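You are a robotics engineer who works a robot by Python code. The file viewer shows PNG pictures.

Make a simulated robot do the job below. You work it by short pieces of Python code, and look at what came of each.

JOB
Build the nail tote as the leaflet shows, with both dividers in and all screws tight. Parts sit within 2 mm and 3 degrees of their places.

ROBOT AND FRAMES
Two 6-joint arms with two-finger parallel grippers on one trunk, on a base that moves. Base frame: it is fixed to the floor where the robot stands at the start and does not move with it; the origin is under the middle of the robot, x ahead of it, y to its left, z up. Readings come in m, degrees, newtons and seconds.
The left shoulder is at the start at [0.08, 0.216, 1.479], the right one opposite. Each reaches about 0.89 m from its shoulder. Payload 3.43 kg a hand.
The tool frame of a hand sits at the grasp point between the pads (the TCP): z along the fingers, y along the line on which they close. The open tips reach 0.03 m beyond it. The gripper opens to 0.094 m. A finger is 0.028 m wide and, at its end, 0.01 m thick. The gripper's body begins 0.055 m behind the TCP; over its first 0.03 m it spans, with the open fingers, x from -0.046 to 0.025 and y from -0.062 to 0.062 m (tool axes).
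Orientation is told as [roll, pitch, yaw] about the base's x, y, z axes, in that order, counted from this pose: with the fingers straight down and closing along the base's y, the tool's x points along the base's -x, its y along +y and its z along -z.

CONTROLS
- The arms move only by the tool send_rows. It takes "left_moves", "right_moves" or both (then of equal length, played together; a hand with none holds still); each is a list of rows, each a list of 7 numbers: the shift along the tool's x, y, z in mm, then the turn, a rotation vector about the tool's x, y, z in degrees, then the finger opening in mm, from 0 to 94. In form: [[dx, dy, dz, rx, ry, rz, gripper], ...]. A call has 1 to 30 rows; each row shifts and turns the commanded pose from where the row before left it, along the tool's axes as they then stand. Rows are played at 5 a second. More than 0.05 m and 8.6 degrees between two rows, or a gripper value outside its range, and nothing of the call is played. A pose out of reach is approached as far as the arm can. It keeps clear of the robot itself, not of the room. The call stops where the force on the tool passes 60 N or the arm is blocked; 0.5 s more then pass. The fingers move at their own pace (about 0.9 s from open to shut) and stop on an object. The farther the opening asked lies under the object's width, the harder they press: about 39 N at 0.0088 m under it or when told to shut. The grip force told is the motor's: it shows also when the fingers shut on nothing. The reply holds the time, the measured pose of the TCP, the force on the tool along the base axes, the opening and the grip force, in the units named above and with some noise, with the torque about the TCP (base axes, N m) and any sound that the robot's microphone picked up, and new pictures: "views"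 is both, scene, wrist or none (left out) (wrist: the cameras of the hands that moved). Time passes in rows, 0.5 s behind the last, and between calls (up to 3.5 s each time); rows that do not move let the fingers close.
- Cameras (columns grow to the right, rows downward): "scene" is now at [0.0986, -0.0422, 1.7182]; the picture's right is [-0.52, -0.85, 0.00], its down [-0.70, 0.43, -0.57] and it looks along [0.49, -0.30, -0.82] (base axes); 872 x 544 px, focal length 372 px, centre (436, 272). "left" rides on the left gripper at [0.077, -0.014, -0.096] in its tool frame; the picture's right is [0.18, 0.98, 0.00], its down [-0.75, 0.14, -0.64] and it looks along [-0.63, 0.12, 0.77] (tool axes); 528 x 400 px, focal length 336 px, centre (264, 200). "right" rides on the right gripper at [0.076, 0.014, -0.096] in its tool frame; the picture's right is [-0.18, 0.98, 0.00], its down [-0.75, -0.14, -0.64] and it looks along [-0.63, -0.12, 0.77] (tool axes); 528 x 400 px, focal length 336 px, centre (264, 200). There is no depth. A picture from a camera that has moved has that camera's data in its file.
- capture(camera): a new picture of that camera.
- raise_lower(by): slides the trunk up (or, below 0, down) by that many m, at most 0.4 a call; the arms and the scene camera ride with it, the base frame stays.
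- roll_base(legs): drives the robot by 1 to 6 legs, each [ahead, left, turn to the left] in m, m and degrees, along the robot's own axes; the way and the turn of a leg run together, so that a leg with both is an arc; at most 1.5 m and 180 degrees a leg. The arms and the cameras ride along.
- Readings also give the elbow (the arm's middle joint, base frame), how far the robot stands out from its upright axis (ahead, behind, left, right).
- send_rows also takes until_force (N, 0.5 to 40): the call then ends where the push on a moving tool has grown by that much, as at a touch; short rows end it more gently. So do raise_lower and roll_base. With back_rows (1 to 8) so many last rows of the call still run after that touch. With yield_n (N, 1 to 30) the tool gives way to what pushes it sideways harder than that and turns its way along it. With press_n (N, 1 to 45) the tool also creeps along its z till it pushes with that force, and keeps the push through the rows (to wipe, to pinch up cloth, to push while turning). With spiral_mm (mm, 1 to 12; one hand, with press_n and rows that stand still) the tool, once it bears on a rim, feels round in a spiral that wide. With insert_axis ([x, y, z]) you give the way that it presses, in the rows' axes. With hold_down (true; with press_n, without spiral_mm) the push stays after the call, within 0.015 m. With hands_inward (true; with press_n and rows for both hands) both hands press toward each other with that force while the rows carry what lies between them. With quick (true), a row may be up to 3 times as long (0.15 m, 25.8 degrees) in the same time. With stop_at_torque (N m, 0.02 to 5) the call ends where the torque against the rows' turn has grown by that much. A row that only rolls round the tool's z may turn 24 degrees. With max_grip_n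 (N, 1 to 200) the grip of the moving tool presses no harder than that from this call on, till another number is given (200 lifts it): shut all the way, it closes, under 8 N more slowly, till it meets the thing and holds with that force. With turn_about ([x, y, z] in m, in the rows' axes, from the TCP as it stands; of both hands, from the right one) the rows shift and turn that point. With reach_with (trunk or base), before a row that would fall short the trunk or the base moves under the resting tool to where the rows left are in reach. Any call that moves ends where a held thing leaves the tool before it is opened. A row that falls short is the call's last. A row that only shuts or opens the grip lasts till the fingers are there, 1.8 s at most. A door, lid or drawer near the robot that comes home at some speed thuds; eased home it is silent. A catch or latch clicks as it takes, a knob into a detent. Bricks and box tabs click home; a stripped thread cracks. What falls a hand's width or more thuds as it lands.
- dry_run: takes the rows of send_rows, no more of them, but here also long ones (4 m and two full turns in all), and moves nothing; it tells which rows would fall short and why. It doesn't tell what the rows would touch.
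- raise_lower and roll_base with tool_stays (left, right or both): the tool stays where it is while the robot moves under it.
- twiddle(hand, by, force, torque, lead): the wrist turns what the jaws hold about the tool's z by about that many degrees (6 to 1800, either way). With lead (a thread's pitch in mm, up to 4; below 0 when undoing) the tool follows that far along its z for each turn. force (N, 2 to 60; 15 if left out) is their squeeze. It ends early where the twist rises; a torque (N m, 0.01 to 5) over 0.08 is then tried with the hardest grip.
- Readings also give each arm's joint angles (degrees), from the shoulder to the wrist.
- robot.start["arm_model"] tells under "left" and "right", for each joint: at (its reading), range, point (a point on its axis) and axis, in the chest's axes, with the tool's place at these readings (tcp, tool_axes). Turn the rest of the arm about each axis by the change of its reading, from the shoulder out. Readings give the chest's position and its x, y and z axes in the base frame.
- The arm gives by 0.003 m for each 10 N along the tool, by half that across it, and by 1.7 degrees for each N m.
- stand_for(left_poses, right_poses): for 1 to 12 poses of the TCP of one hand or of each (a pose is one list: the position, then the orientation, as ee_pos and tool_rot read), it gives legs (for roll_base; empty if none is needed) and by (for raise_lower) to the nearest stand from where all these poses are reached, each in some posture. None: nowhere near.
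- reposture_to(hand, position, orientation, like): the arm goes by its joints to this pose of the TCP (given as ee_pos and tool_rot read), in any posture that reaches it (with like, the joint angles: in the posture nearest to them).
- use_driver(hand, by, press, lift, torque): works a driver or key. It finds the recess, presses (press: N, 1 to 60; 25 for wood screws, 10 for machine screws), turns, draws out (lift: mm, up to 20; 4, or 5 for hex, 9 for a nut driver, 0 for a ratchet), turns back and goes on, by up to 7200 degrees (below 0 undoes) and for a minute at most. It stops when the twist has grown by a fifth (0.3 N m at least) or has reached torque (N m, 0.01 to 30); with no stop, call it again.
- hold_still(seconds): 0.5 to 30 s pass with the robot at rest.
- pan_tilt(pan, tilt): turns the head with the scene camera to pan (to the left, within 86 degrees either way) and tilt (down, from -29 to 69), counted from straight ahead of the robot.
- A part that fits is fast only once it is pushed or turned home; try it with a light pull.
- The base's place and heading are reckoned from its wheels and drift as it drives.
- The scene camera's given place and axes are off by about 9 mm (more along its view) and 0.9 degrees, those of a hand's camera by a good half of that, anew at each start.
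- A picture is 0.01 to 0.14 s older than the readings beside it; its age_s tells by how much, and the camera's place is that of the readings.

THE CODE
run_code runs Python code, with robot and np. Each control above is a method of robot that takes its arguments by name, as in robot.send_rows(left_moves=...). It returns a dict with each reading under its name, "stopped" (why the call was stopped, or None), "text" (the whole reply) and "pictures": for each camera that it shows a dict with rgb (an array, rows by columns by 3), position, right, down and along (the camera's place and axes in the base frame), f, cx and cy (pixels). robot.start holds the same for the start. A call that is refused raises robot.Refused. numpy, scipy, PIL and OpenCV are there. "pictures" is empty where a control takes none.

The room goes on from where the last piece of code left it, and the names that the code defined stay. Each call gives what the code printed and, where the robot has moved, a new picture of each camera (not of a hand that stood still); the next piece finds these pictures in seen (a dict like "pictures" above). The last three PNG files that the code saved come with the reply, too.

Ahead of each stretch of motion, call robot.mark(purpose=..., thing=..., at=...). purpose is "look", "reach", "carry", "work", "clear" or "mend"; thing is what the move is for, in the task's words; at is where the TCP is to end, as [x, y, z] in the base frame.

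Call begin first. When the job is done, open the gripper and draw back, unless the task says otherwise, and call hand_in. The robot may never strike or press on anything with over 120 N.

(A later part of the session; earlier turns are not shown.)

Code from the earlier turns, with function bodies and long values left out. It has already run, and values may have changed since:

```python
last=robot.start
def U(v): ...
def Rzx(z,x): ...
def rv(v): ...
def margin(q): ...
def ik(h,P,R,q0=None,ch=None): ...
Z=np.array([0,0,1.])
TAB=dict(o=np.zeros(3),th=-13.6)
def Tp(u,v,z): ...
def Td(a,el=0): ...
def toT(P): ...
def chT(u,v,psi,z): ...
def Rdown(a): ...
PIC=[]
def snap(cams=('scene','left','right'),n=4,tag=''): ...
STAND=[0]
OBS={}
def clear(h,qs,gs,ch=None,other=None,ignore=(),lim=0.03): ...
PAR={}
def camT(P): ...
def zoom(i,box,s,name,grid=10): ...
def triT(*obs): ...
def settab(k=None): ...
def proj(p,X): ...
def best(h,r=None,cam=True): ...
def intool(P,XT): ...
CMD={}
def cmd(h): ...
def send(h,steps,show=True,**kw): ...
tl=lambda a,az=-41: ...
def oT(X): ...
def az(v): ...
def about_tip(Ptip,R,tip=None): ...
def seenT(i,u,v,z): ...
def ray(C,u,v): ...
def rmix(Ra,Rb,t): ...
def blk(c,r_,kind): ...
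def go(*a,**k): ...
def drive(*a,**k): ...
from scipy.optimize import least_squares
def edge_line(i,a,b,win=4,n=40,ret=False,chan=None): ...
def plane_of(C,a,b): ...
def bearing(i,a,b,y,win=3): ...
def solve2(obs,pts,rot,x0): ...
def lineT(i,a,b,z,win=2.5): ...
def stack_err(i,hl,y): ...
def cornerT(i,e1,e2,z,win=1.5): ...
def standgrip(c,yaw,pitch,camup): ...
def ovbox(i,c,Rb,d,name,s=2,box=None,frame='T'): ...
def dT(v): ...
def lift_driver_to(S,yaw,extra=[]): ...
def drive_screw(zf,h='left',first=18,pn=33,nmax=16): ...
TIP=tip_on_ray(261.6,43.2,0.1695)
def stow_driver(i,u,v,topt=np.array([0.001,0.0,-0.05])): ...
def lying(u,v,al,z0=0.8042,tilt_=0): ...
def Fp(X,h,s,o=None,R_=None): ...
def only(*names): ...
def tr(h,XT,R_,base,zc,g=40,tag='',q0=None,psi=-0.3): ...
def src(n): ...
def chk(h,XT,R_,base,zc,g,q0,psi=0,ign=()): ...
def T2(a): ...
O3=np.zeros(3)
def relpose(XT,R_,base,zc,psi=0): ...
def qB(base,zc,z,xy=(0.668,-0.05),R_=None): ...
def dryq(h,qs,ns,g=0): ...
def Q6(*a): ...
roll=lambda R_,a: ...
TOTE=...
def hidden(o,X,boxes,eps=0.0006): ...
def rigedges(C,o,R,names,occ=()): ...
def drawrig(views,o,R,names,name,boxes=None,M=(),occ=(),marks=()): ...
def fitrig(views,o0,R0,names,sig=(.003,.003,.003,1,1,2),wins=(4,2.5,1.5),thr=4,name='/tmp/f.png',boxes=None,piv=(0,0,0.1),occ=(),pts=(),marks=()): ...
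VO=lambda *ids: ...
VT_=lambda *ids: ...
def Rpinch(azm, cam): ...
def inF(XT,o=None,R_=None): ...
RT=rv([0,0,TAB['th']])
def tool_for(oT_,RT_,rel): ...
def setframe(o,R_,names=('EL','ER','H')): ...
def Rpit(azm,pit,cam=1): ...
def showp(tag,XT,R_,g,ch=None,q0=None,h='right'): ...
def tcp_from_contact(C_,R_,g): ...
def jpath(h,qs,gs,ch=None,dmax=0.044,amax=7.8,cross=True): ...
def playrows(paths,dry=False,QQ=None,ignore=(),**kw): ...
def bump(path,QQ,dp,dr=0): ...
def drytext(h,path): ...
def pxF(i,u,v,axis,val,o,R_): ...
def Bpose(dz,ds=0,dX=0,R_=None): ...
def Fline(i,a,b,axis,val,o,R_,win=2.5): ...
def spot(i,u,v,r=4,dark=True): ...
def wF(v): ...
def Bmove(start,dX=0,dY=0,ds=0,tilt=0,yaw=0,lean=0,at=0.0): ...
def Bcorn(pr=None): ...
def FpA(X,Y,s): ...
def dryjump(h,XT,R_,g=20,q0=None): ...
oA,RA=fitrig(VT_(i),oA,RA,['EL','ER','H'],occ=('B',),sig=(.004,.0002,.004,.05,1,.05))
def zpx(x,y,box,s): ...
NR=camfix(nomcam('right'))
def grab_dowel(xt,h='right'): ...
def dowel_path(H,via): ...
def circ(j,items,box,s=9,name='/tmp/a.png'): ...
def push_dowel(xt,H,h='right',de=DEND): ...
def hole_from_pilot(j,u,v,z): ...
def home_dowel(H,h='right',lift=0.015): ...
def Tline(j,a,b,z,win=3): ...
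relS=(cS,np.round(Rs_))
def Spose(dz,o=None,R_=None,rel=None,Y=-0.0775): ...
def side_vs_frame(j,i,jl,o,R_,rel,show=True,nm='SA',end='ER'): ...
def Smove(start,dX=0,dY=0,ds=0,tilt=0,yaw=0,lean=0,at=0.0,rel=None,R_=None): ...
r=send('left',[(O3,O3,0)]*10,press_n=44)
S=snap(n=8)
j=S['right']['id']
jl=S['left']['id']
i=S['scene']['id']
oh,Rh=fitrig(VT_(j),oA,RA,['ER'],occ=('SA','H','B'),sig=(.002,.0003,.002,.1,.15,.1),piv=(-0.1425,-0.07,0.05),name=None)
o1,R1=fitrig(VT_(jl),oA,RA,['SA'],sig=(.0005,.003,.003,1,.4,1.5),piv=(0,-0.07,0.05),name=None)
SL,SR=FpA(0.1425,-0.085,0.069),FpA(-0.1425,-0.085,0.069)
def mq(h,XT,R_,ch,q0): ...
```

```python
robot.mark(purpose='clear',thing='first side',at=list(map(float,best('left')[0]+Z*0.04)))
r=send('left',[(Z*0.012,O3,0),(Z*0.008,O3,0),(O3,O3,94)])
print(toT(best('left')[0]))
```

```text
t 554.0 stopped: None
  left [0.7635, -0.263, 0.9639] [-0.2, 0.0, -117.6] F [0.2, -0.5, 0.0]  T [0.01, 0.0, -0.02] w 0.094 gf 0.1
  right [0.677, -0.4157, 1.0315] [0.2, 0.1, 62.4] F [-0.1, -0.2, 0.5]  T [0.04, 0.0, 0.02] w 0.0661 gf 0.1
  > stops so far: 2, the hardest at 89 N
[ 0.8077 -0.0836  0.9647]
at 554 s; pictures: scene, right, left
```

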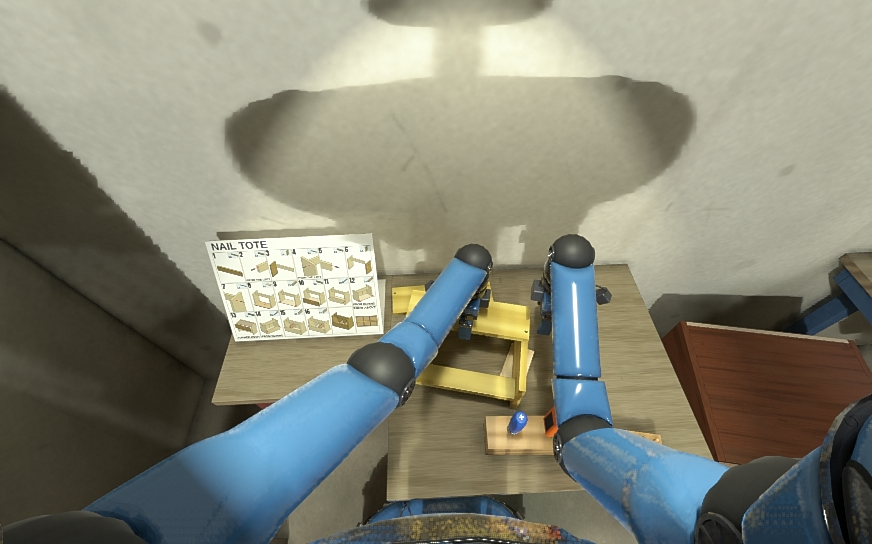

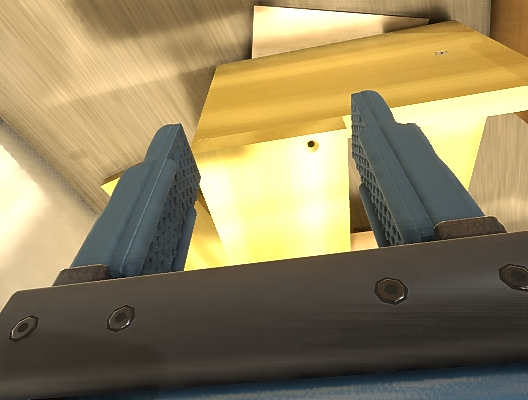

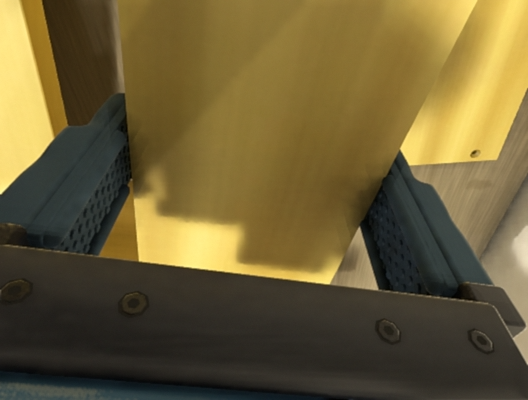

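```python
r=send('left',[(Z*0.012,O3,94),(Z*0.012,O3,94),(Z*0.012,O3,94)],until_force=5,show=False); print(r['stopped'],r['left_force']); assert not r['stopped']
CMD.clear(); pc,Rc=cmd('left'); Rq=Rdown(-104)
Pq=Tp(*FpA(0.139,-0.085-0.03-0.008,0.040))
robot.mark(purpose='reach',thing='first side',at=list(map(float,Pq-Z*0.008)))
r=go(left=[((pc+Pq)/2+Z*0.008,Rq,20),(Pq,Rq,0)],tail=1)
S=snap(n=8); j=S['right']['id']; jl=S['left']['id']; i=S['scene']['id']
zoom(jl,(150,40,400,200),5,'/tmp/a.png',False)
```

```text
None [0.6, 0.0, -0.3]
left rows 7 min margin 20.7 max step 3.5 end [-20.  33.   0.  61.   0. -94. -84.]
  near: {'f_B': (0.023, 'finger', 1), 'f_SA': (0.008, 'finger', 6), 'leaf': (0.02, 'cam', 6), 'f_EL': (0.023, 'finger', 6)}
t 558.0 stopped: None
  left [0.8314, -0.1454, 0.9986] [-0.1, 0.2, -117.7] F [-0.4, 0.2, -0.1]  T [0.01, -0.02, 0.01] w 0.0 gf 30.7
  right [0.6773, -0.4165, 1.0307] [0.2, 0.1, 62.4] F [0.4, 0.3, 0.9]  T [0.02, 0.0, 0.02] w 0.0661 gf 0.1
  > stops so far: 2, the hardest at 89 N
   left T [0.8461 0.0465 0.9986] err mm [ 1.1 -1.6 -0.6] deg 0.44
pics {'scene': 284, 'left': 285, 'right': 286}
at 558 s; pictures: scene, left, a.png
```

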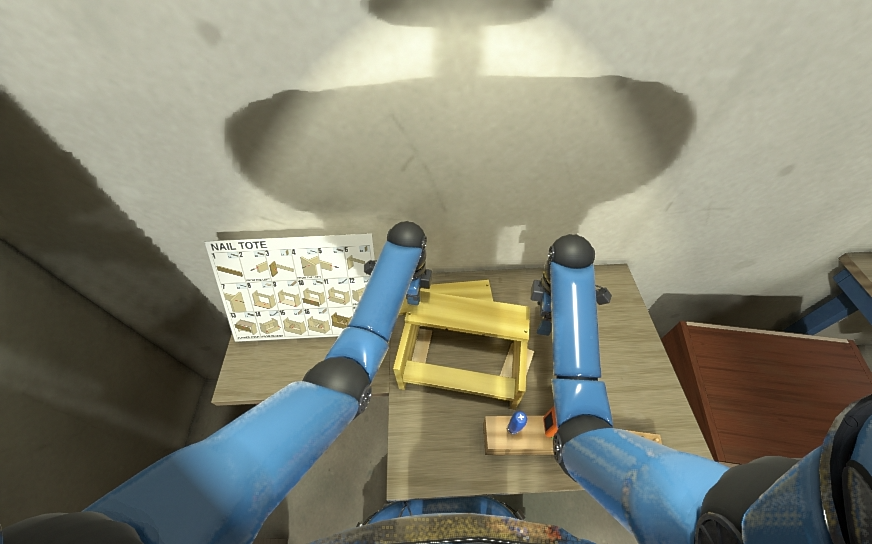

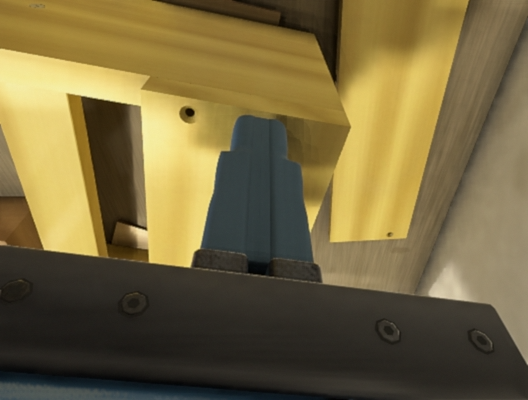

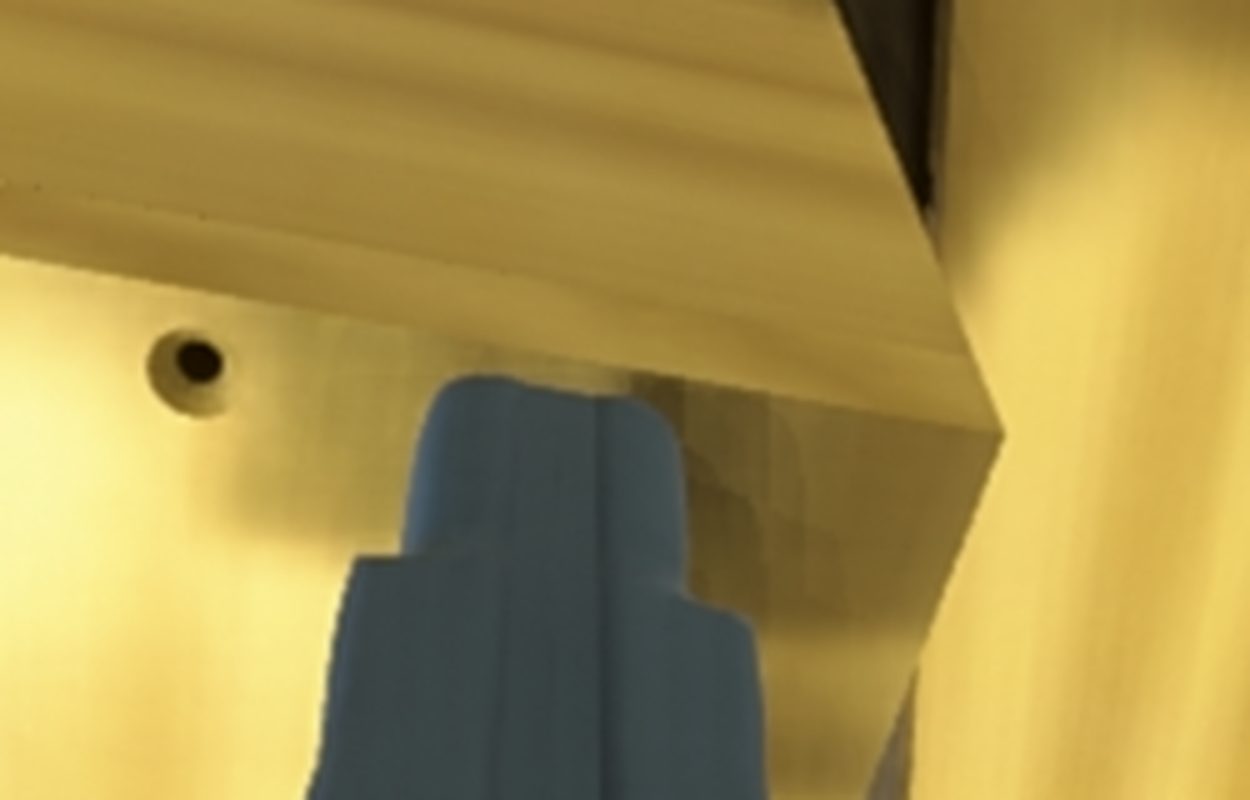

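```python
C2=(0.10,0.17)
RHD=rv(wF([22,0,0]))@Rq; print(RHD[:,2],az(RHD[:,2]))
if abs(az(RHD[:,2]))>90: RHD=rv(wF([-22,0,0]))@Rq
print(az(RHD[:,2]))
HDp=tcp_from_contact(FpA(0.1425,-0.07,0.16),RHD,0); print(HDp)
chC=chT(*C2,0,1.503); qh=showp('hold',HDp,RHD,0,chC,np.array(last['left_joint angles']),'left')
for tag,XT,R_ in [('L hover',SL+[0,0,0.214],Rdown(0)),('L end',SL+[0,0,0.165],Rdown(0))]:
    q=ik('right',Tp(*XT),R_,Q6(0,30,60,0,-100,0),chC); print(tag,clear('right',[q],[46],chC,other=[(qh,0)],lim=0.08))
pc,Rc=cmd('left')
robot.mark(purpose='clear',thing='first side',at=list(map(float,pc+Z*0.04)))
r=go(left=[(pc+Z*0.04+Td(166)*0.01,rmix(Rc,RHD,0.3),0)])
for t in (0,0.5,1):
    ch=chT(0.248+(C2[0]-0.248)*t,0.019+(C2[1]-0.019)*t,0,1.502); q=showp('R stay',toT(best('right')[0]),best('right')[1],66,ch,np.array(last['right_joint angles'])); print(clear('left',[np.array(last['left_joint angles'])],[0],ch,other=[(q,66)],lim=0.09))
```

```text
[-0.3318  0.1739 -0.9272] 165.68392292669904
-14.31277510367802
[0.7258 0.0814 0.976 ]
hold (array([-31.,  35.,  51.,  -7., -65., -71.]), 49, {'f_EL': (-0.0, 'finger', 0)})
L hover {'arm': (0.074, 'cam-fore', 0)}
L end {'leaf': (0.065, 'finger', 0), 'arm': (0.04, 'cam-fore', 0)}
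left rows 2 min margin 16.5 max step 10.1 end [-20.  27.   0.  78.  -1. -99. -84.]
  near: {'f_SA': (0.028, 'finger', 0)}
t 558.9 stopped: None
  left [0.8243, -0.1397, 1.0378] [6.4, 0.2, -117.6] F [0.4, 1.0, -0.7]  T [-0.01, -0.01, 0.01] w 0.0 gf 30.2
  right [0.6788, -0.4159, 1.0293] [0.2, 0.1, 62.4] F [-0.4, 0.4, 0.0]  T [0.02, 0.0, 0.0] w 0.0661 gf 0.0
  > stops so far: 2, the hardest at 89 N
   left T [0.8378 0.0507 1.0382] err mm [ 2.9 -0.2 -1. ] deg 0.43
R stay (array([   7.,   14.,   96.,   -0., -110.,  -83.]), 5, {})
{'leaf': (0.059, 'cam', 0), 'f_EL': (0.063, 'finger', 0), 'f_B': (0.063, 'finger', 0), 'f_SA': (0.048, 'finger', 0)}
R stay (array([  14.,   29.,   74.,   -0., -103.,  -90.]), 12, {})
{'leaf': (0.056, 'body', 0), 'f_EL': (0.072, 'finger', 0), 'f_SA': (0.072, 'finger', 0)}
R stay (array([ 20.,  51.,  34.,  -0., -85., -95.]), 30, {})
{}
at 559 s; pictures: scene, left
```

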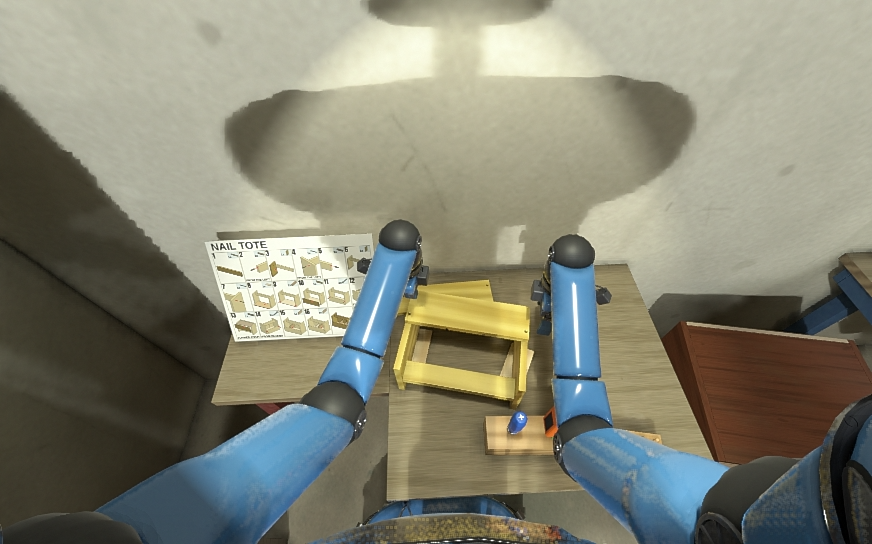

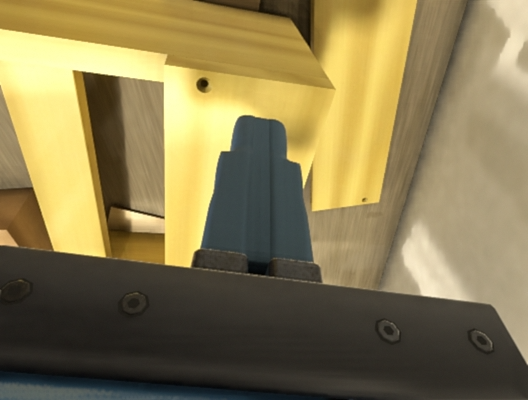

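```python
robot.mark(purpose='reach',thing='electric screwdriver',at=list(map(float,Tp(0.544,-0.241,0.975))))
r=drive(C2[0],C2[1],0,tool_stays='right')
S=snap(n=6); i=S['scene']['id']
oB_,RB_=fitrig(VT_(i),oA,RA,['EL','ER','H','SA'],occ=('B',),sig=(.006,.0002,.006,.05,1,.05))
print(toT(last['chest position']),last['stands out'])
```

```text
t 563.8 stopped: None
  left [0.7155, 0.0429, 1.0397] [6.4, 0.1, -117.3] F [0.6, 0.6, 0.1]  T [0.01, 0.0, 0.02] w 0.0 gf 30.3
  right [0.6814, -0.416, 1.0309] [0.1, 0.1, 62.6] F [1.0, -0.4, 0.0]  T [-0.03, -0.02, 0.01] w 0.0661 gf 0.1
  > stops so far: 2, the hardest at 89 N
base [0.1008 0.1688 1.4999] 0.34957651405825096
pics {'scene': 287, 'left': 288, 'right': 289}
edges [19] rms 0.59 shift mm/deg [ 2.67 -0.01 -1.44 -0.    0.2  -0.  ] +- [0.25 0.2  0.33 0.05 0.16 0.05]
[0.1008 0.1688 1.4999] [0.712, 0.404, 0.349, 0.522]
at 564 s; pictures: scene, right, left, f.png
```

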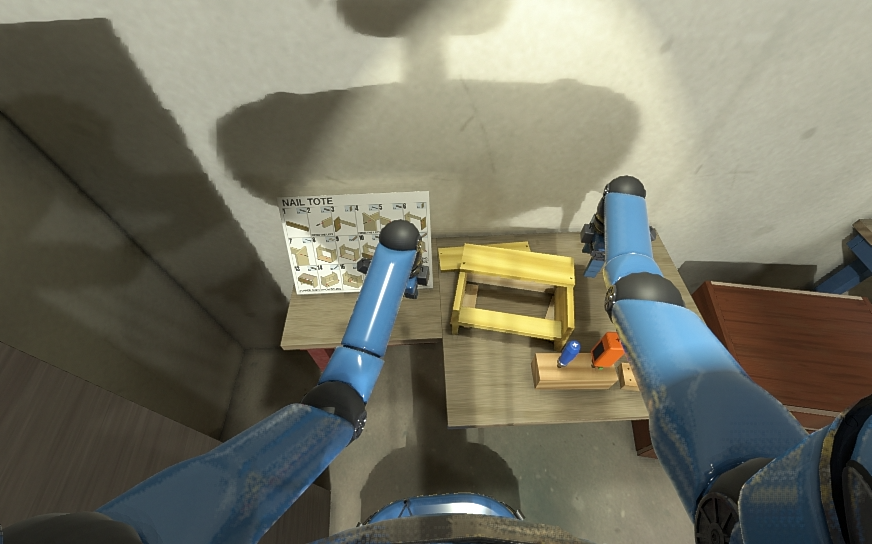

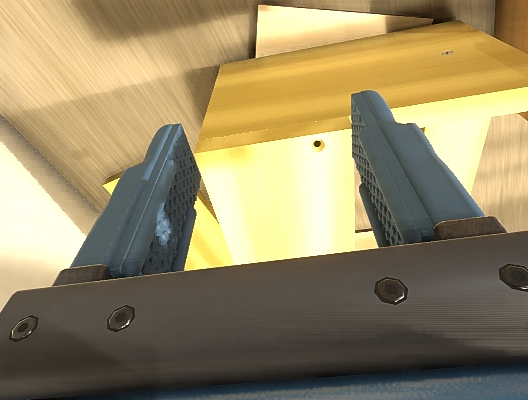

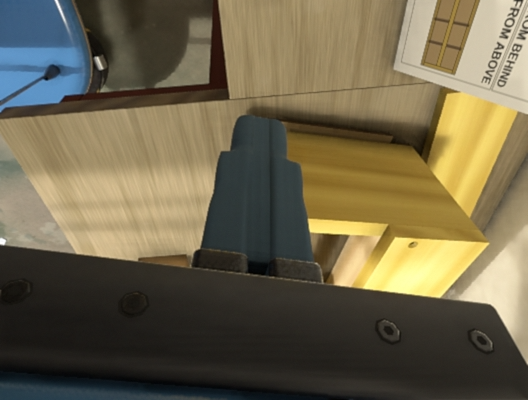

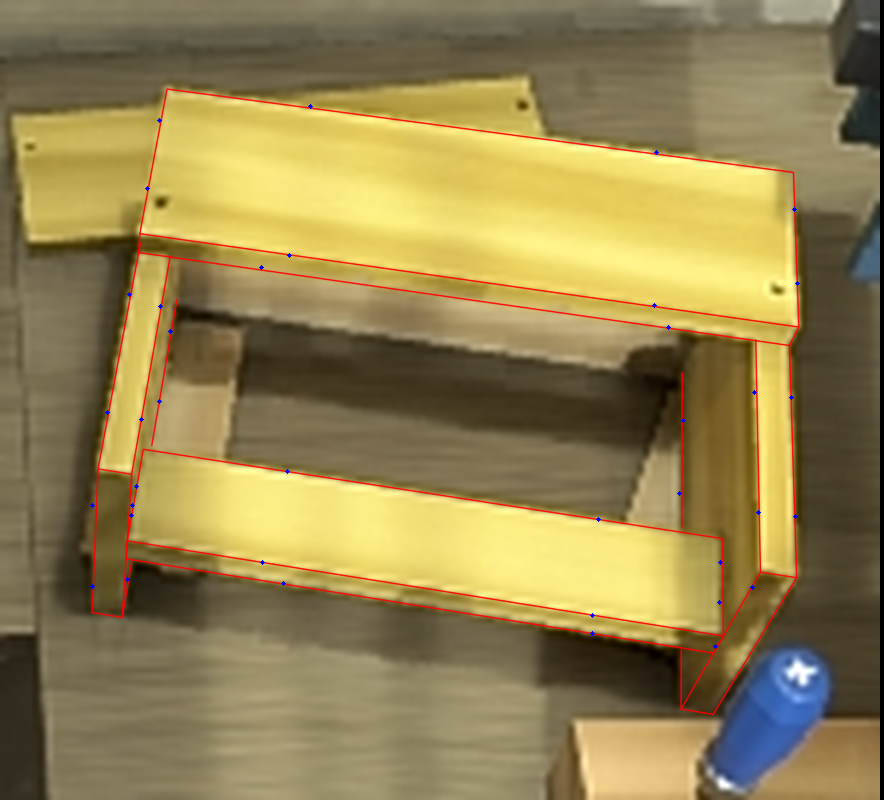

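```python
def reg_by(i,ofit,Rfit,o,R_):
    k='st%d'%STAND[0]; x0=PAR[k].copy(); X=np.array([[0.15,0,0],[-0.15,0,0],[0.15,0,0.2],[-0.15,0,0.2]])
    def incam(o_,R2):
        C=camT(PIC[i]); A=np.column_stack([C['right'],C['down'],C['along']]); return (o_+X@R2.T-C['position'])@A
    tgt=incam(ofit,Rfit)
    def f(x):
        PAR[k]=x0+x*[1e-3,1e-3,0.1]; return (incam(o,R_)-tgt).ravel()*1000
    so=least_squares(f,np.zeros(3),diff_step=None,x_scale=1.0); f(so.x); settab(); global RT; RT=rv([0,0,TAB['th']]); print(k,x0,'->',PAR[k],'res',np.abs(so.fun).max().round(2))
reg_by(i,oB_,RB_,oA,RA)
print('base',toT(last['chest position']))
zoom(i,(520,320,660,400),8,'/tmp/a.png',False)
print(proj(camT(PIC[i]),np.array([0.544,-0.156,0.996])),proj(camT(PIC[i]),np.array([0.5405,-0.24,0.869])))
RHD=rv(wF([-22,0,0]))@Rdown(-104); 
if abs(az(RHD[:,2]))>90: RHD=rv(wF([22,0,0]))@Rdown(-104)
HDp=tcp_from_contact(FpA(0.1425,-0.07,0.16),RHD,0)
Rdr=tl(9,-25)@Rdown(-5)
wl=[(Tp(*(HDp+[0,0.02,0.04])),RHD,0),(Tp(*(HDp+[0,0,0.010])),RHD,0)]
wr=[(Tp(0.67,-0.255,1.075),rmix(cmd('right')[1],Rdr,0.55),66),(Tp(0.542,-0.241,1.070),Rdr,66)]
go(left=wl,right=wr,dry=True)
```

```text
st14 [ 0.0037 -0.0036 -0.2504] -> [ 0.0014 -0.0084 -0.055 ] res 0.02
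base [0.098  0.1643 1.4999]
[573.2551 345.1015] [592.5402 366.1254]
left rows 13 min margin 17.8 max step 3.4 end [-31.  34.   0.  54.  -7. -67. -72.]
right rows 13 min margin 4.0 max step 9.7 end [  28.    7.    0.  113.    0. -111.  -23.]
  near: {'f_EL': (0.01, 'finger', 12)}
  near: {'orange': (0.016, 'finger', 10)}
every row is in reach
at 564 s; pictures: scene, a.png
```

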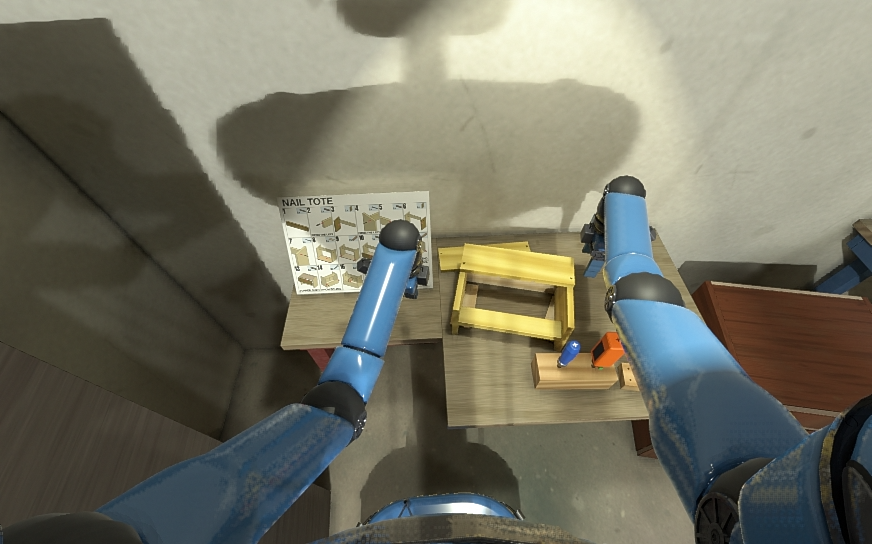

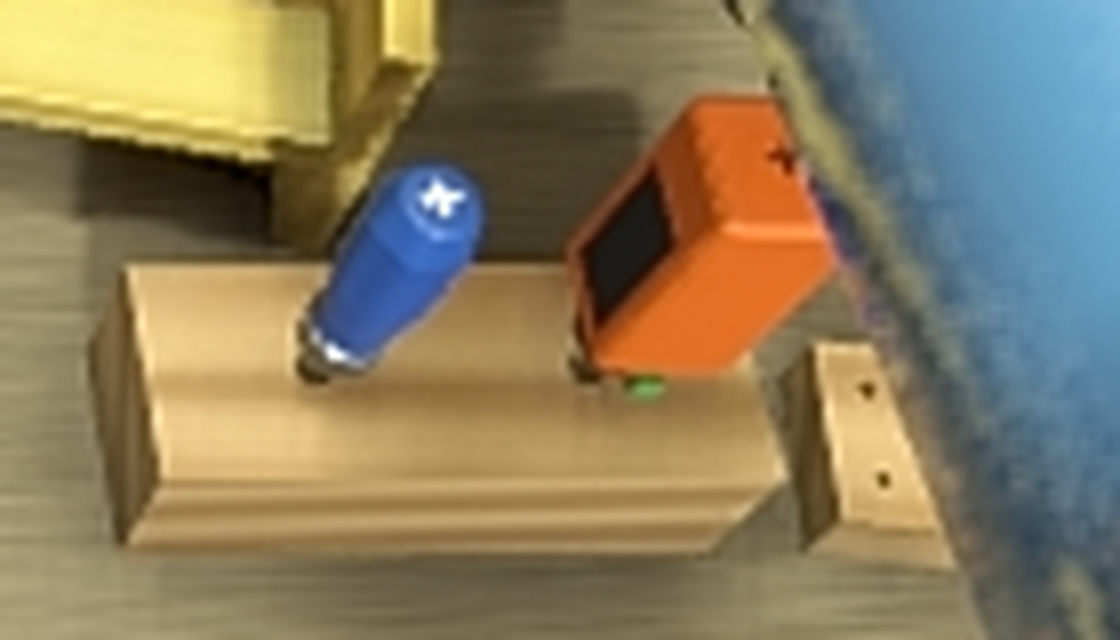

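```python
topS=seenT(i,*zpx(780,157,(520,320),8),1.0245); print(topS)
wr=[(Tp(0.67,-0.255,1.075),rmix(cmd('right')[1],Rdr,0.55),66),(Tp(topS[0]-0.001,topS[1],1.070),Rdr,66)]
r=go(left=wl,right=wr)
S=snap(n=6); j=S['right']['id']; jl=S['left']['id']; i=S['scene']['id']
print(proj(camT(PIC[j]),topS))
```

```text
[ 0.5389 -0.2422  1.0245]
left rows 13 min margin 17.8 max step 3.4 end [-31.  34.   0.  54.  -7. -67. -72.]
right rows 13 min margin 3.9 max step 9.7 end [  29.    7.    0.  113.    1. -111.  -23.]
  near: {'f_EL': (0.01, 'finger', 12)}
  near: {'orange': (0.016, 'finger', 12)}
t 566.9 stopped: None
  left [0.7273, -0.0828, 0.9855] [21.8, -0.2, -117.6] F [0.4, 0.4, -0.1]  T [0.02, -0.04, 0.01] w 0.0 gf 30.4
  right [0.4654, -0.3533, 1.0706] [-3.1, -8.7, -18.5] F [-0.4, -0.1, 0.7]  T [0.01, 0.02, 0.01] w 0.0661 gf 0.0
  > stops so far: 2, the hardest at 89 N
   left T [0.7276 0.0812 0.9853] err mm [ 1.7 -0.6 -0.7] deg 0.24
   right T [ 0.5359 -0.2427  1.0706] err mm [-2.1 -0.1  0.6] deg 0.23
pics {'scene': 290, 'left': 291, 'right': 292}
[273.1232 110.685 ]
at 567 s; pictures: scene, right, left
```

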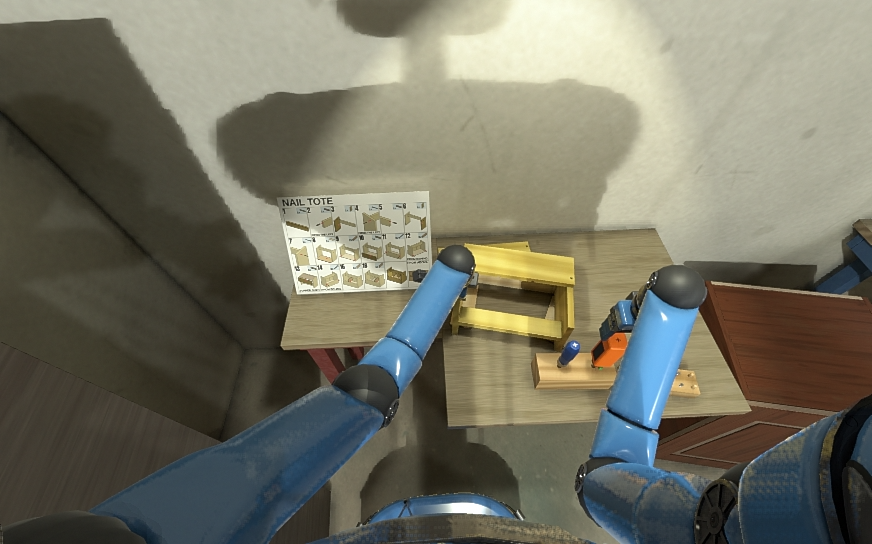

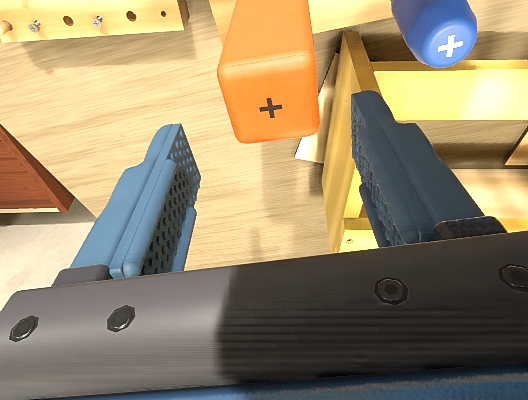

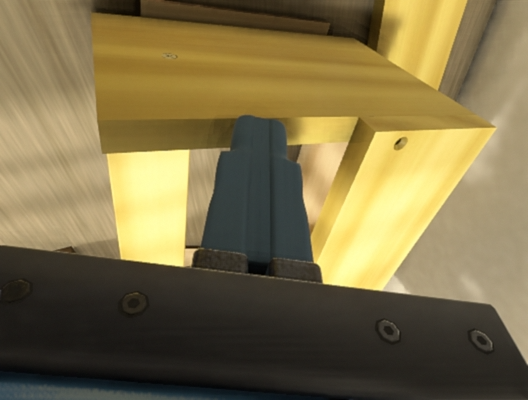

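```python
top=seenT(j,*spot(j,270.5,107,13),1.0245); print(top, triT([(j,*spot(j,270.5,107,13)),(287,*zpx(780,157,(520,320),8))]) if False else '')
print(triT((j,*spot(j,270.5,107,13)),(287,*zpx(780,157,(520,320),8))))
print('far edge',lineT(j,(244,142),(310,135),1.0225,win=3))
print('near edge',lineT(j,(228,64),(308,54),1.0225,win=4))
hole=np.array([0.5405,-0.240,0.869]); hs=seenT(287,*zpx(585,368,(520,320),8),0.869); print('hole seen',hs)
print('L tips over end',Fline(jl,(105,119),(225,118),1,-0.07,oA,RA),Fline(jl,(110,152),(210,149),1,-0.07,oA,RA), inF(toT(best('left')[0]+best('left')[1][:,2]*0.03),oA,RA))
```

```text
[ 0.5371 -0.243   1.0245] 
(array([ 0.5403, -0.244 ,  1.0203]), array([0.5, 0.5]))
far edge (84.79, 0.12, 34, array([ 0.5552, -0.2613,  1.0225]), array([ 0.5582, -0.2288,  1.0225]))
near edge (85.79, 1.23, 40, array([ 0.5155, -0.255 ,  1.0225]), array([ 0.5179, -0.2227,  1.0225]))
hole seen [ 0.5419 -0.2408  0.869 ]
L tips over end (array([150.7, -70. , 207.1]), array([150.7, -70. , 161. ]), 0.1, 40) (array([136. , -70. , 206.8]), array([136. , -70. , 166.2]), 0.11, 40) [ 0.1427 -0.0813  0.1505]
at 567 s; pictures: none, as the robot has not moved
```

```python
Rl=best('left')[1]
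robot.mark(purpose='work',thing='tote (hold it down)',at=list(map(float,Tp(*HDp))))
try:
    r=send('left',[(O3,O3,0)]*8,press_n=14,hold_down=True,insert_axis=[float(x) for x in Rl.T@-Z])
except robot.Refused as e:
    print('refused',e)
print(toT(best('left')[0]))
def driver_grip_path(top,hole=np.array([0.541,-0.2404,0.869]),yaw=-5.2):
    ax=U(Tp(*hole)-Tp(*top)); Rg=Rzx(ax,-Td(yaw)); T_=Tp(*top); pc,Rc=cmd('right')
    return [(T_-ax*0.02,rmix(Rc,Rg,0.45),62),(T_+ax*0.015,rmix(Rc,Rg,0.9),62),(T_+ax*0.052,Rg,60)]
w=driver_grip_path(np.array([0.538,-0.2435,1.0235]))
go(right=w,dry=True,ignore=('orange',))
```

```text
t 568.6 stopped: None
  left [0.727, -0.0839, 0.9766] [22.3, -0.2, -117.6] F [-1.3, 3.4, 13.3] [-1.48, 2.25, 9.93] T [0.09, 0.04, 0.03] w 0.0 gf 30.1
  right [0.463, -0.3514, 1.0719] [-3.1, -8.7, -18.2] F [0.5, -0.9, -0.5] [0.02, 0.12, -0.01] T [0.02, 0.0, -0.02] w 0.0661 gf 0.1
  > stops so far: 2, the hardest at 89 N
[0.728  0.0803 0.9768]
right rows 4 min margin 5.0 max step 6.8 end [  29.    8.    0.   94.    2. -101.  -23.]
  near: {'blue': (0.019, 'fingerb', 2)}
every row is in reach
at 569 s; pictures: scene, left
```

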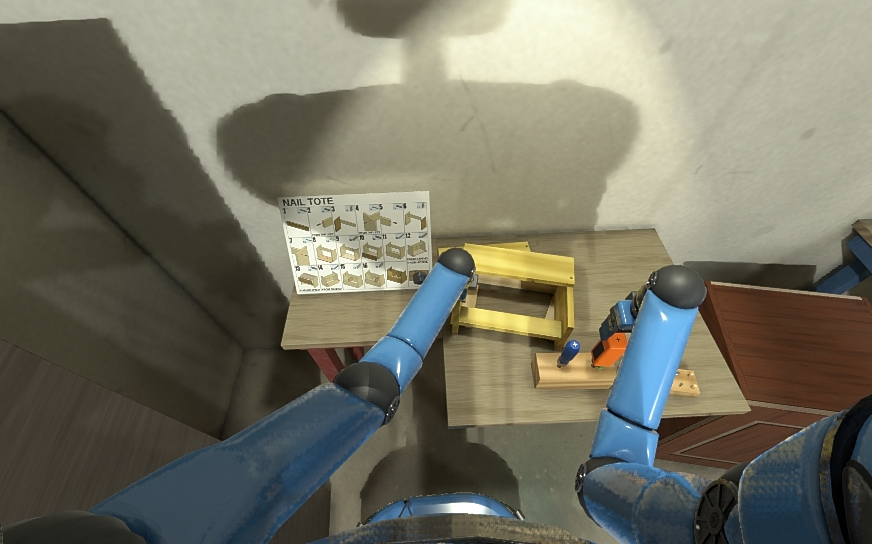

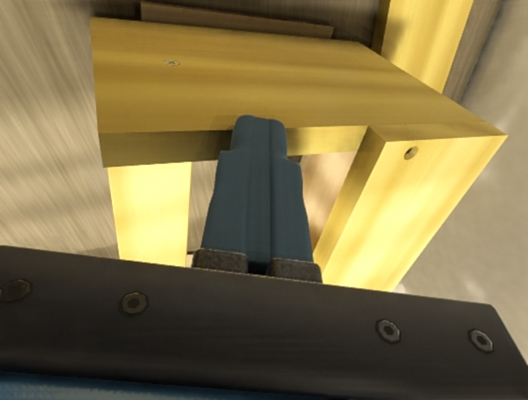

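```python
CMD.pop('right',None)
w=driver_grip_path(np.array([0.538,-0.2435,1.0235]))
robot.mark(purpose='reach',thing='electric screwdriver',at=list(map(float,w[-1][0])))
r=go(right=w,ignore=('orange',),speed=0.6)
S=snap(('right',)); j=S['right']['id']
print(r['right_force'],r['left_force'])
```

```text
right rows 5 min margin 4.6 max step 5.5 end [  29.    8.    0.   94.    2. -101.  -23.]
  near: {'blue': (0.019, 'fingerb', 3)}
t 571.2 stopped: None
  left [0.7272, -0.0841, 0.9766] [22.3, -0.2, -117.6] F [-2.3, 3.5, 13.6]  T [0.06, 0.01, -0.01] w 0.0 gf 30.2
  right [0.4724, -0.3539, 0.9731] [1.2, -1.2, -18.7] F [0.2, 0.1, 0.0]  T [-0.01, -0.01, 0.02] w 0.0601 gf 0.0
  > stops so far: 2, the hardest at 89 N
   right T [ 0.5437 -0.2429  0.9728] err mm [ 4.5 -1.5  1.3] deg 0.28
pics {'right': 293}
[0.2, 0.1, 0.0] [-2.3, 3.5, 13.6]
at 571 s; pictures: scene, right
```

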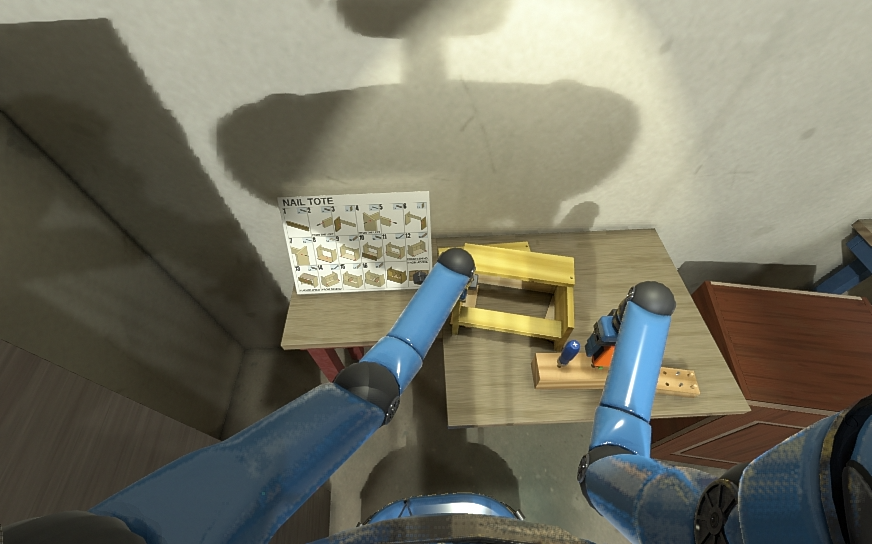

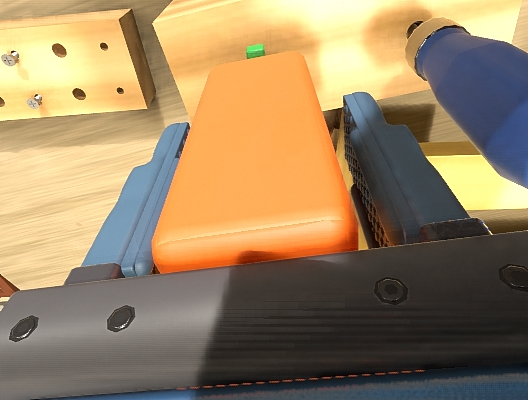

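```python
r=send('right',[(Td(180)*0.004-Z*0.001,O3,54),(O3,O3,54),(O3,O3,0)])
S=snap(('right','scene')); j=S['right']['id']; p,R=best('right'); print(toT(p), R.T@(Tp(0.541,-0.2404,0.869)-p))
```

```text
t 572.7 stopped: None
  left [0.7273, -0.0842, 0.9766] [22.4, -0.2, -117.6] F [-1.2, 4.2, 12.7] [-1.73, 3.07, 12.8] T [0.08, 0.05, 0.01] w 0.0 gf 30.4
  right [0.4692, -0.3528, 0.9714] [1.1, -1.0, -18.8] F [-1.0, -2.3, 0.4] [-0.08, -1.03, 0.72] T [-0.16, 0.03, -0.03] w 0.0462 gf 39.2
  > stops so far: 2, the hardest at 89 N
pics {'right': 294, 'scene': 295}
[ 0.5391 -0.2428  0.9716] [0.     0.0005 0.1027]
at 573 s; pictures: scene, right
```

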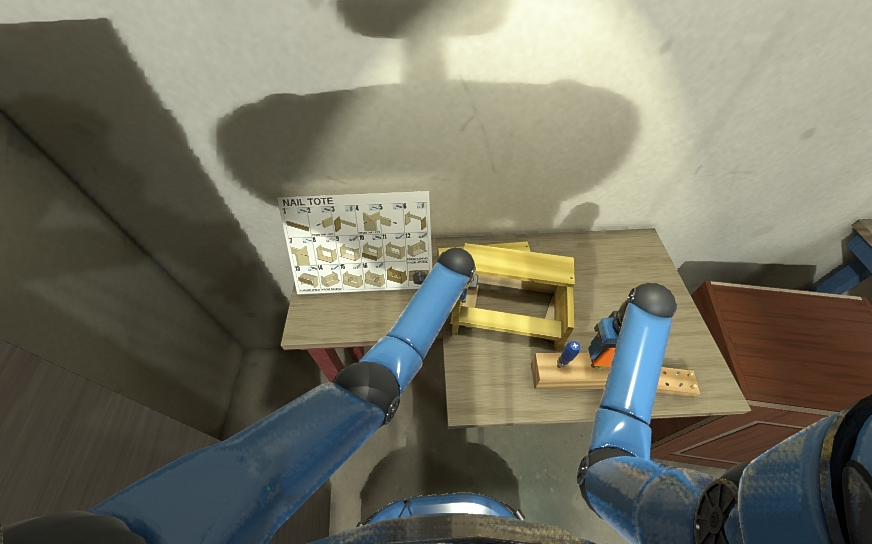

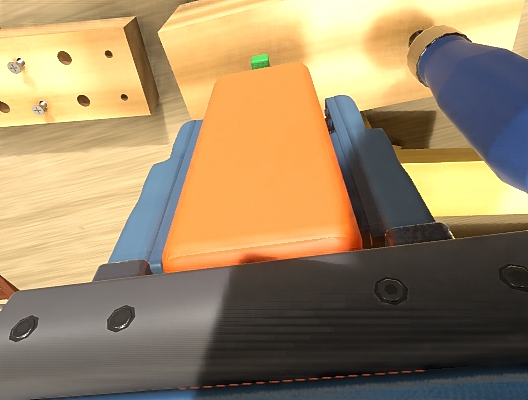

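```python
TIPR=np.array([0.0,0.0005,0.1672])
def lift_driver_R(S_,yaw):
    pc,Rc=cmd('right'); tip0=pc+Rc@TIPR; t0=toT(tip0); Rs=Rdown(yaw); R5=Rdown(-5); ax=-Rc[:,2]
    w=[(tip0+ax*0.03,Rc),(tip0+ax*0.052,rmix(Rc,R5,0.5)),(tip0+ax*0.068,tl(3,-28)@R5),(tip0+ax*0.082,tl(6,-28)@R5),(Tp(t0[0]*0.6+S_[0]*0.4,-0.285,0.892),tl(6,-35)@rmix(R5,Rs,0.4)),(Tp(S_[0]+0.003,S_[1]+0.02,0.875),tl(3,-45)@rmix(R5,Rs,0.9)),(Tp(S_[0],S_[1],S_[2]+0.012),Rs)]
    return [(about_tip(t,R,TIPR),R,0) for t,R in w]
SC1=blk(2,1,'screw'); print(SC1, seenT(j,*spot(j,39,108,7,),0.8383))
w=lift_driver_R(SC1,-30)
OBS.pop('orange',None)
P_=go(right=w,dry=True,speed=0.6)['right']
for p_ in P_: print(toT(p_[0]+p_[1]@TIPR).round(4))
```

```text
[ 0.5302 -0.4042  0.8383] [ 0.5278 -0.4026  0.8383]
right rows 11 min margin 3.6 max step 7.6 end [  46.   24.    0.   79.   -0. -103.  -15.]
every row is in reach
[ 0.538  -0.2389  0.8181]
[ 0.5375 -0.2394  0.8446]
[ 0.537  -0.241   0.8706]
[ 0.5362 -0.2563  0.8872]
[ 0.5354 -0.2781  0.89  ]
[ 0.5347 -0.3041  0.8885]
[ 0.5342 -0.3296  0.8843]
[ 0.5337 -0.3549  0.88  ]
[ 0.5329 -0.3786  0.8726]
[ 0.5312 -0.3976  0.8585]
[ 0.5302 -0.4042  0.8503]
at 573 s; pictures: scene
```

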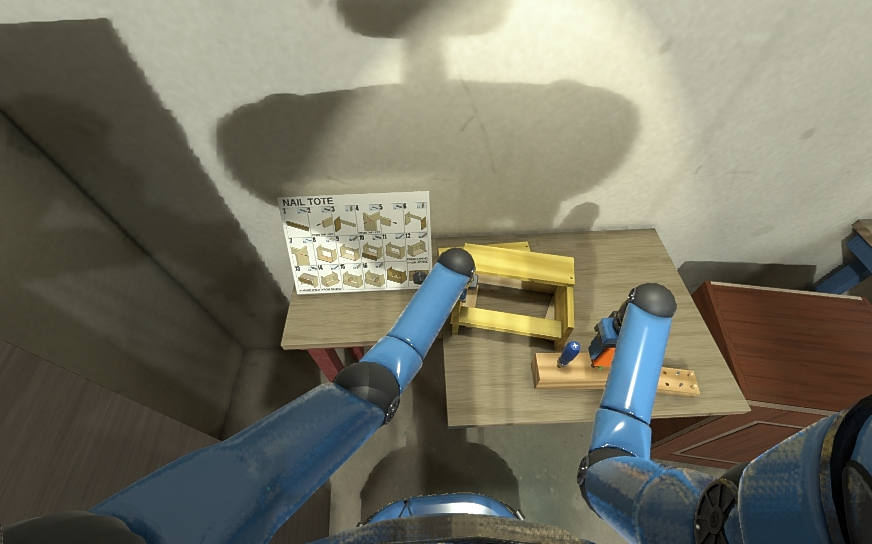

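```python
def lift_driver_R(S_,yaw):
    pc,Rc=cmd('right'); tip0=pc+Rc@TIPR; t0=toT(tip0); Rs=Rdown(yaw); R5=Rdown(-5); ax=-Rc[:,2]
    w=[(tip0+ax*0.03,Rc),(tip0+ax*0.052,rmix(Rc,R5,0.5)),(tip0+ax*0.07,tl(2.5,-28)@R5),(tip0+ax*0.092,tl(8,-28)@R5),(Tp(t0[0]*0.6+S_[0]*0.4,-0.285,0.898),tl(7,-35)@rmix(R5,Rs,0.4)),(Tp(S_[0]+0.003,S_[1]+0.02,0.875),tl(3,-45)@rmix(R5,Rs,0.9)),(Tp(S_[0],S_[1],S_[2]+0.012),Rs)]
    return [(about_tip(t,R,TIPR),R,0) for t,R in w]
SC1=np.array([0.5285,-0.403,0.8383])
w=lift_driver_R(SC1,-30)
robot.mark(purpose='reach',thing='screw',at=list(map(float,w[-1][0]-Z*0.012)))
r=go(right=w,speed=0.6,blend=0.4)
S=snap(('right',),n=6); j=S['right']['id']; zoom(j,(215,10,305,90),11,'/tmp/a.png',False)
print(proj(NR,TIPR),proj(camT(PIC[j]),SC1))
```

```text
right rows 12 min margin 3.4 max step 7.6 end [  46.   23.    0.   80.   -0. -104.  -15.]
t 575.5 stopped: None
  left [0.7274, -0.0843, 0.9765] [22.4, -0.3, -117.6] F [-0.7, 0.6, 14.7]  T [0.04, -0.02, 0.02] w 0.0 gf 30.2
  right [0.4233, -0.5083, 1.0168] [0.0, 0.1, -43.4] F [-0.4, -0.6, -3.8]  T [-0.02, -0.04, -0.02] w 0.0462 gf 38.4
  > stops so far: 2, the hardest at 89 N
   right T [ 0.5313 -0.4034  1.0165] err mm [ 3.  -0.7 -1. ] deg 0.19
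pics {'right': 296}
[269.0852  44.7718] [267.712   38.3209]
at 576 s; pictures: scene, right, a.png
```

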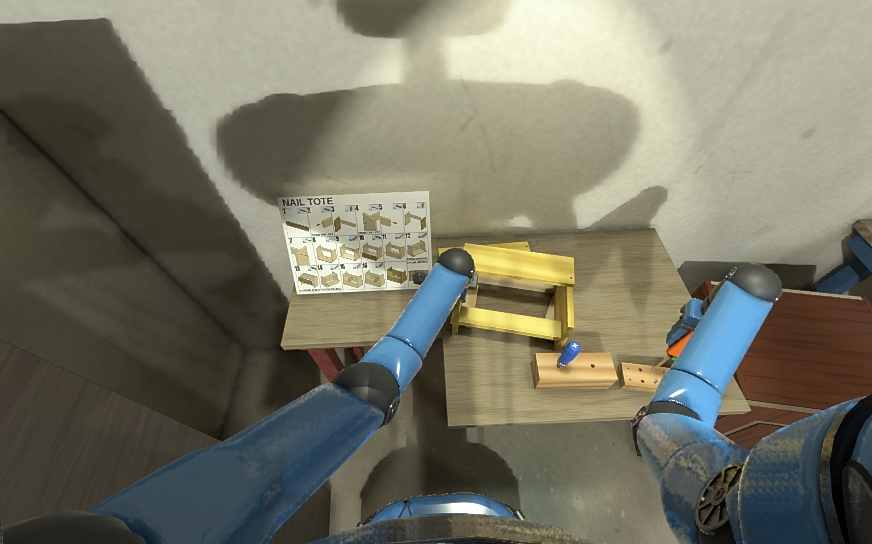

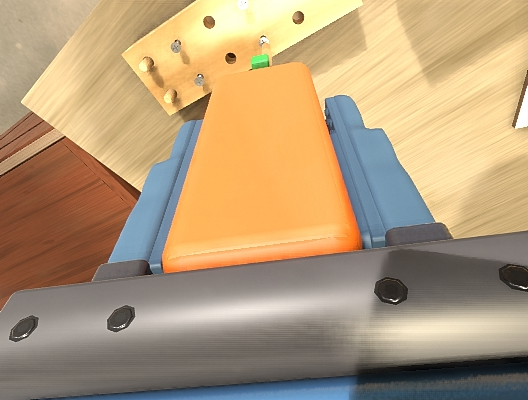

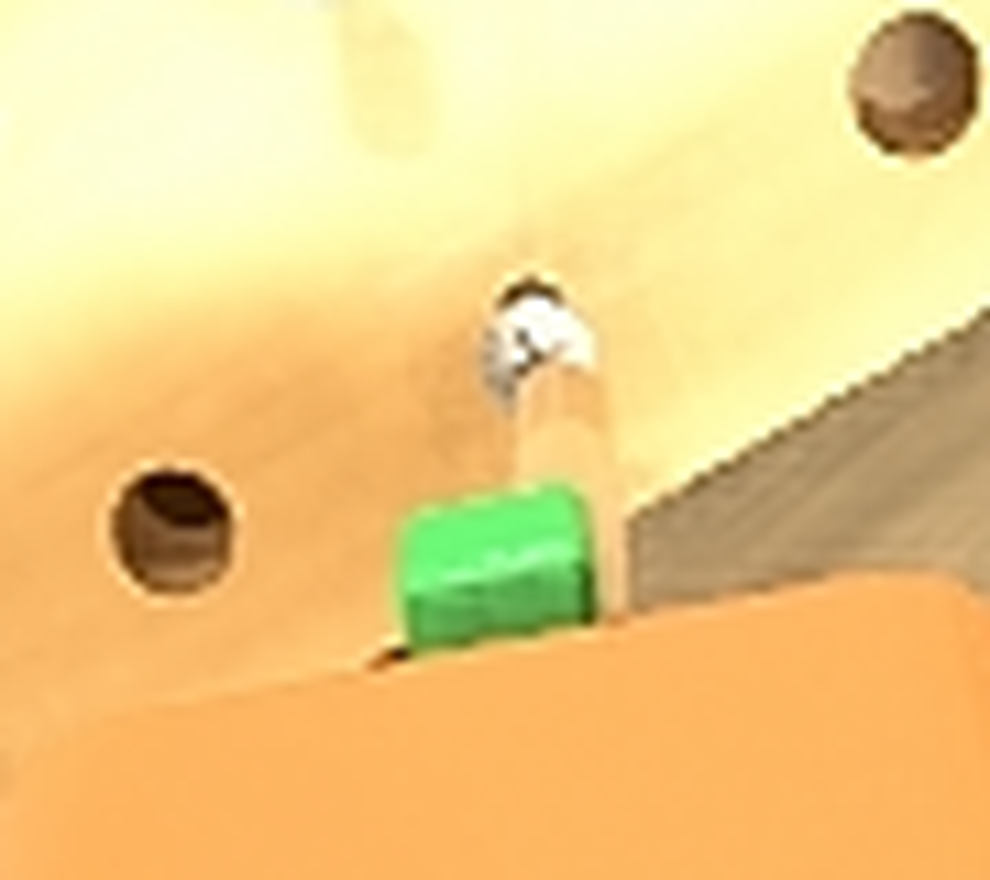

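```python
def tipR(u,v,z):
    o,d=ray(NR,u,v); return o+d*(z-o[2])/d[2]
def aimR(j,u,v,z,tip):
    XT=seenT(j,u,v,z); xt=intool(PIC[j],XT); p,R=best('right'); e=R@(xt-tip); print('target',XT.round(4),'in tool',(xt*1000).round(1),'error',(e*1000).round(1)); return XT,xt,e
TIPR=tipR(*zpx(561,389,(215,10),11),0.1672); print(TIPR)
XT,xt,e=aimR(j,*zpx(538,352,(215,10),11),0.8383,TIPR)
print([ (P['id'],round(P['read']['t'])) for P in PIC if P['cam']=='left' and abs(P['read']['left_grip_width']-0.0462)<0.001][:40], TIP)
```

```text
[ 0.0004 -0.0021  0.1672]
target [ 0.5282 -0.4069  0.8383] in tool [  0.2  -3.8 178. ] error [ -1.   -1.4 -10.8]
[(81, 122), (108, 153), (110, 155), (112, 157), (113, 157), (115, 240), (117, 241), (119, 246), (121, 248), (123, 251), (125, 256), (127, 261), (128, 266), (130, 267), (133, 274), (160, 326), (187, 373), (189, 375), (190, 377), (191, 379), (193, 383), (195, 388), (196, 390), (198, 397), (199, 398), (201, 402)] [ 0.0041 -0.0001  0.1695]
at 576 s; pictures: none, as the robot has not moved
```

```python
r=send('right',[(e*[1,1,0]-Z*0.004,O3,0),(-Z*0.003,O3,0)],show=False)
S=snap(('right',),n=6); j=S['right']['id']; zoom(j,(240,20,290,65),20,'/tmp/a.png',False)
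print(proj(NR,TIPR),proj(camT(PIC[j]),XT), intool(PIC[j],XT)-TIPR)
```

```text
pics {'right': 297}
[265.5455  44.9091] [264.2984  41.442 ] [ 0.0014 -0.0007  0.0043]
at 576 s; pictures: scene, right, a.png
```

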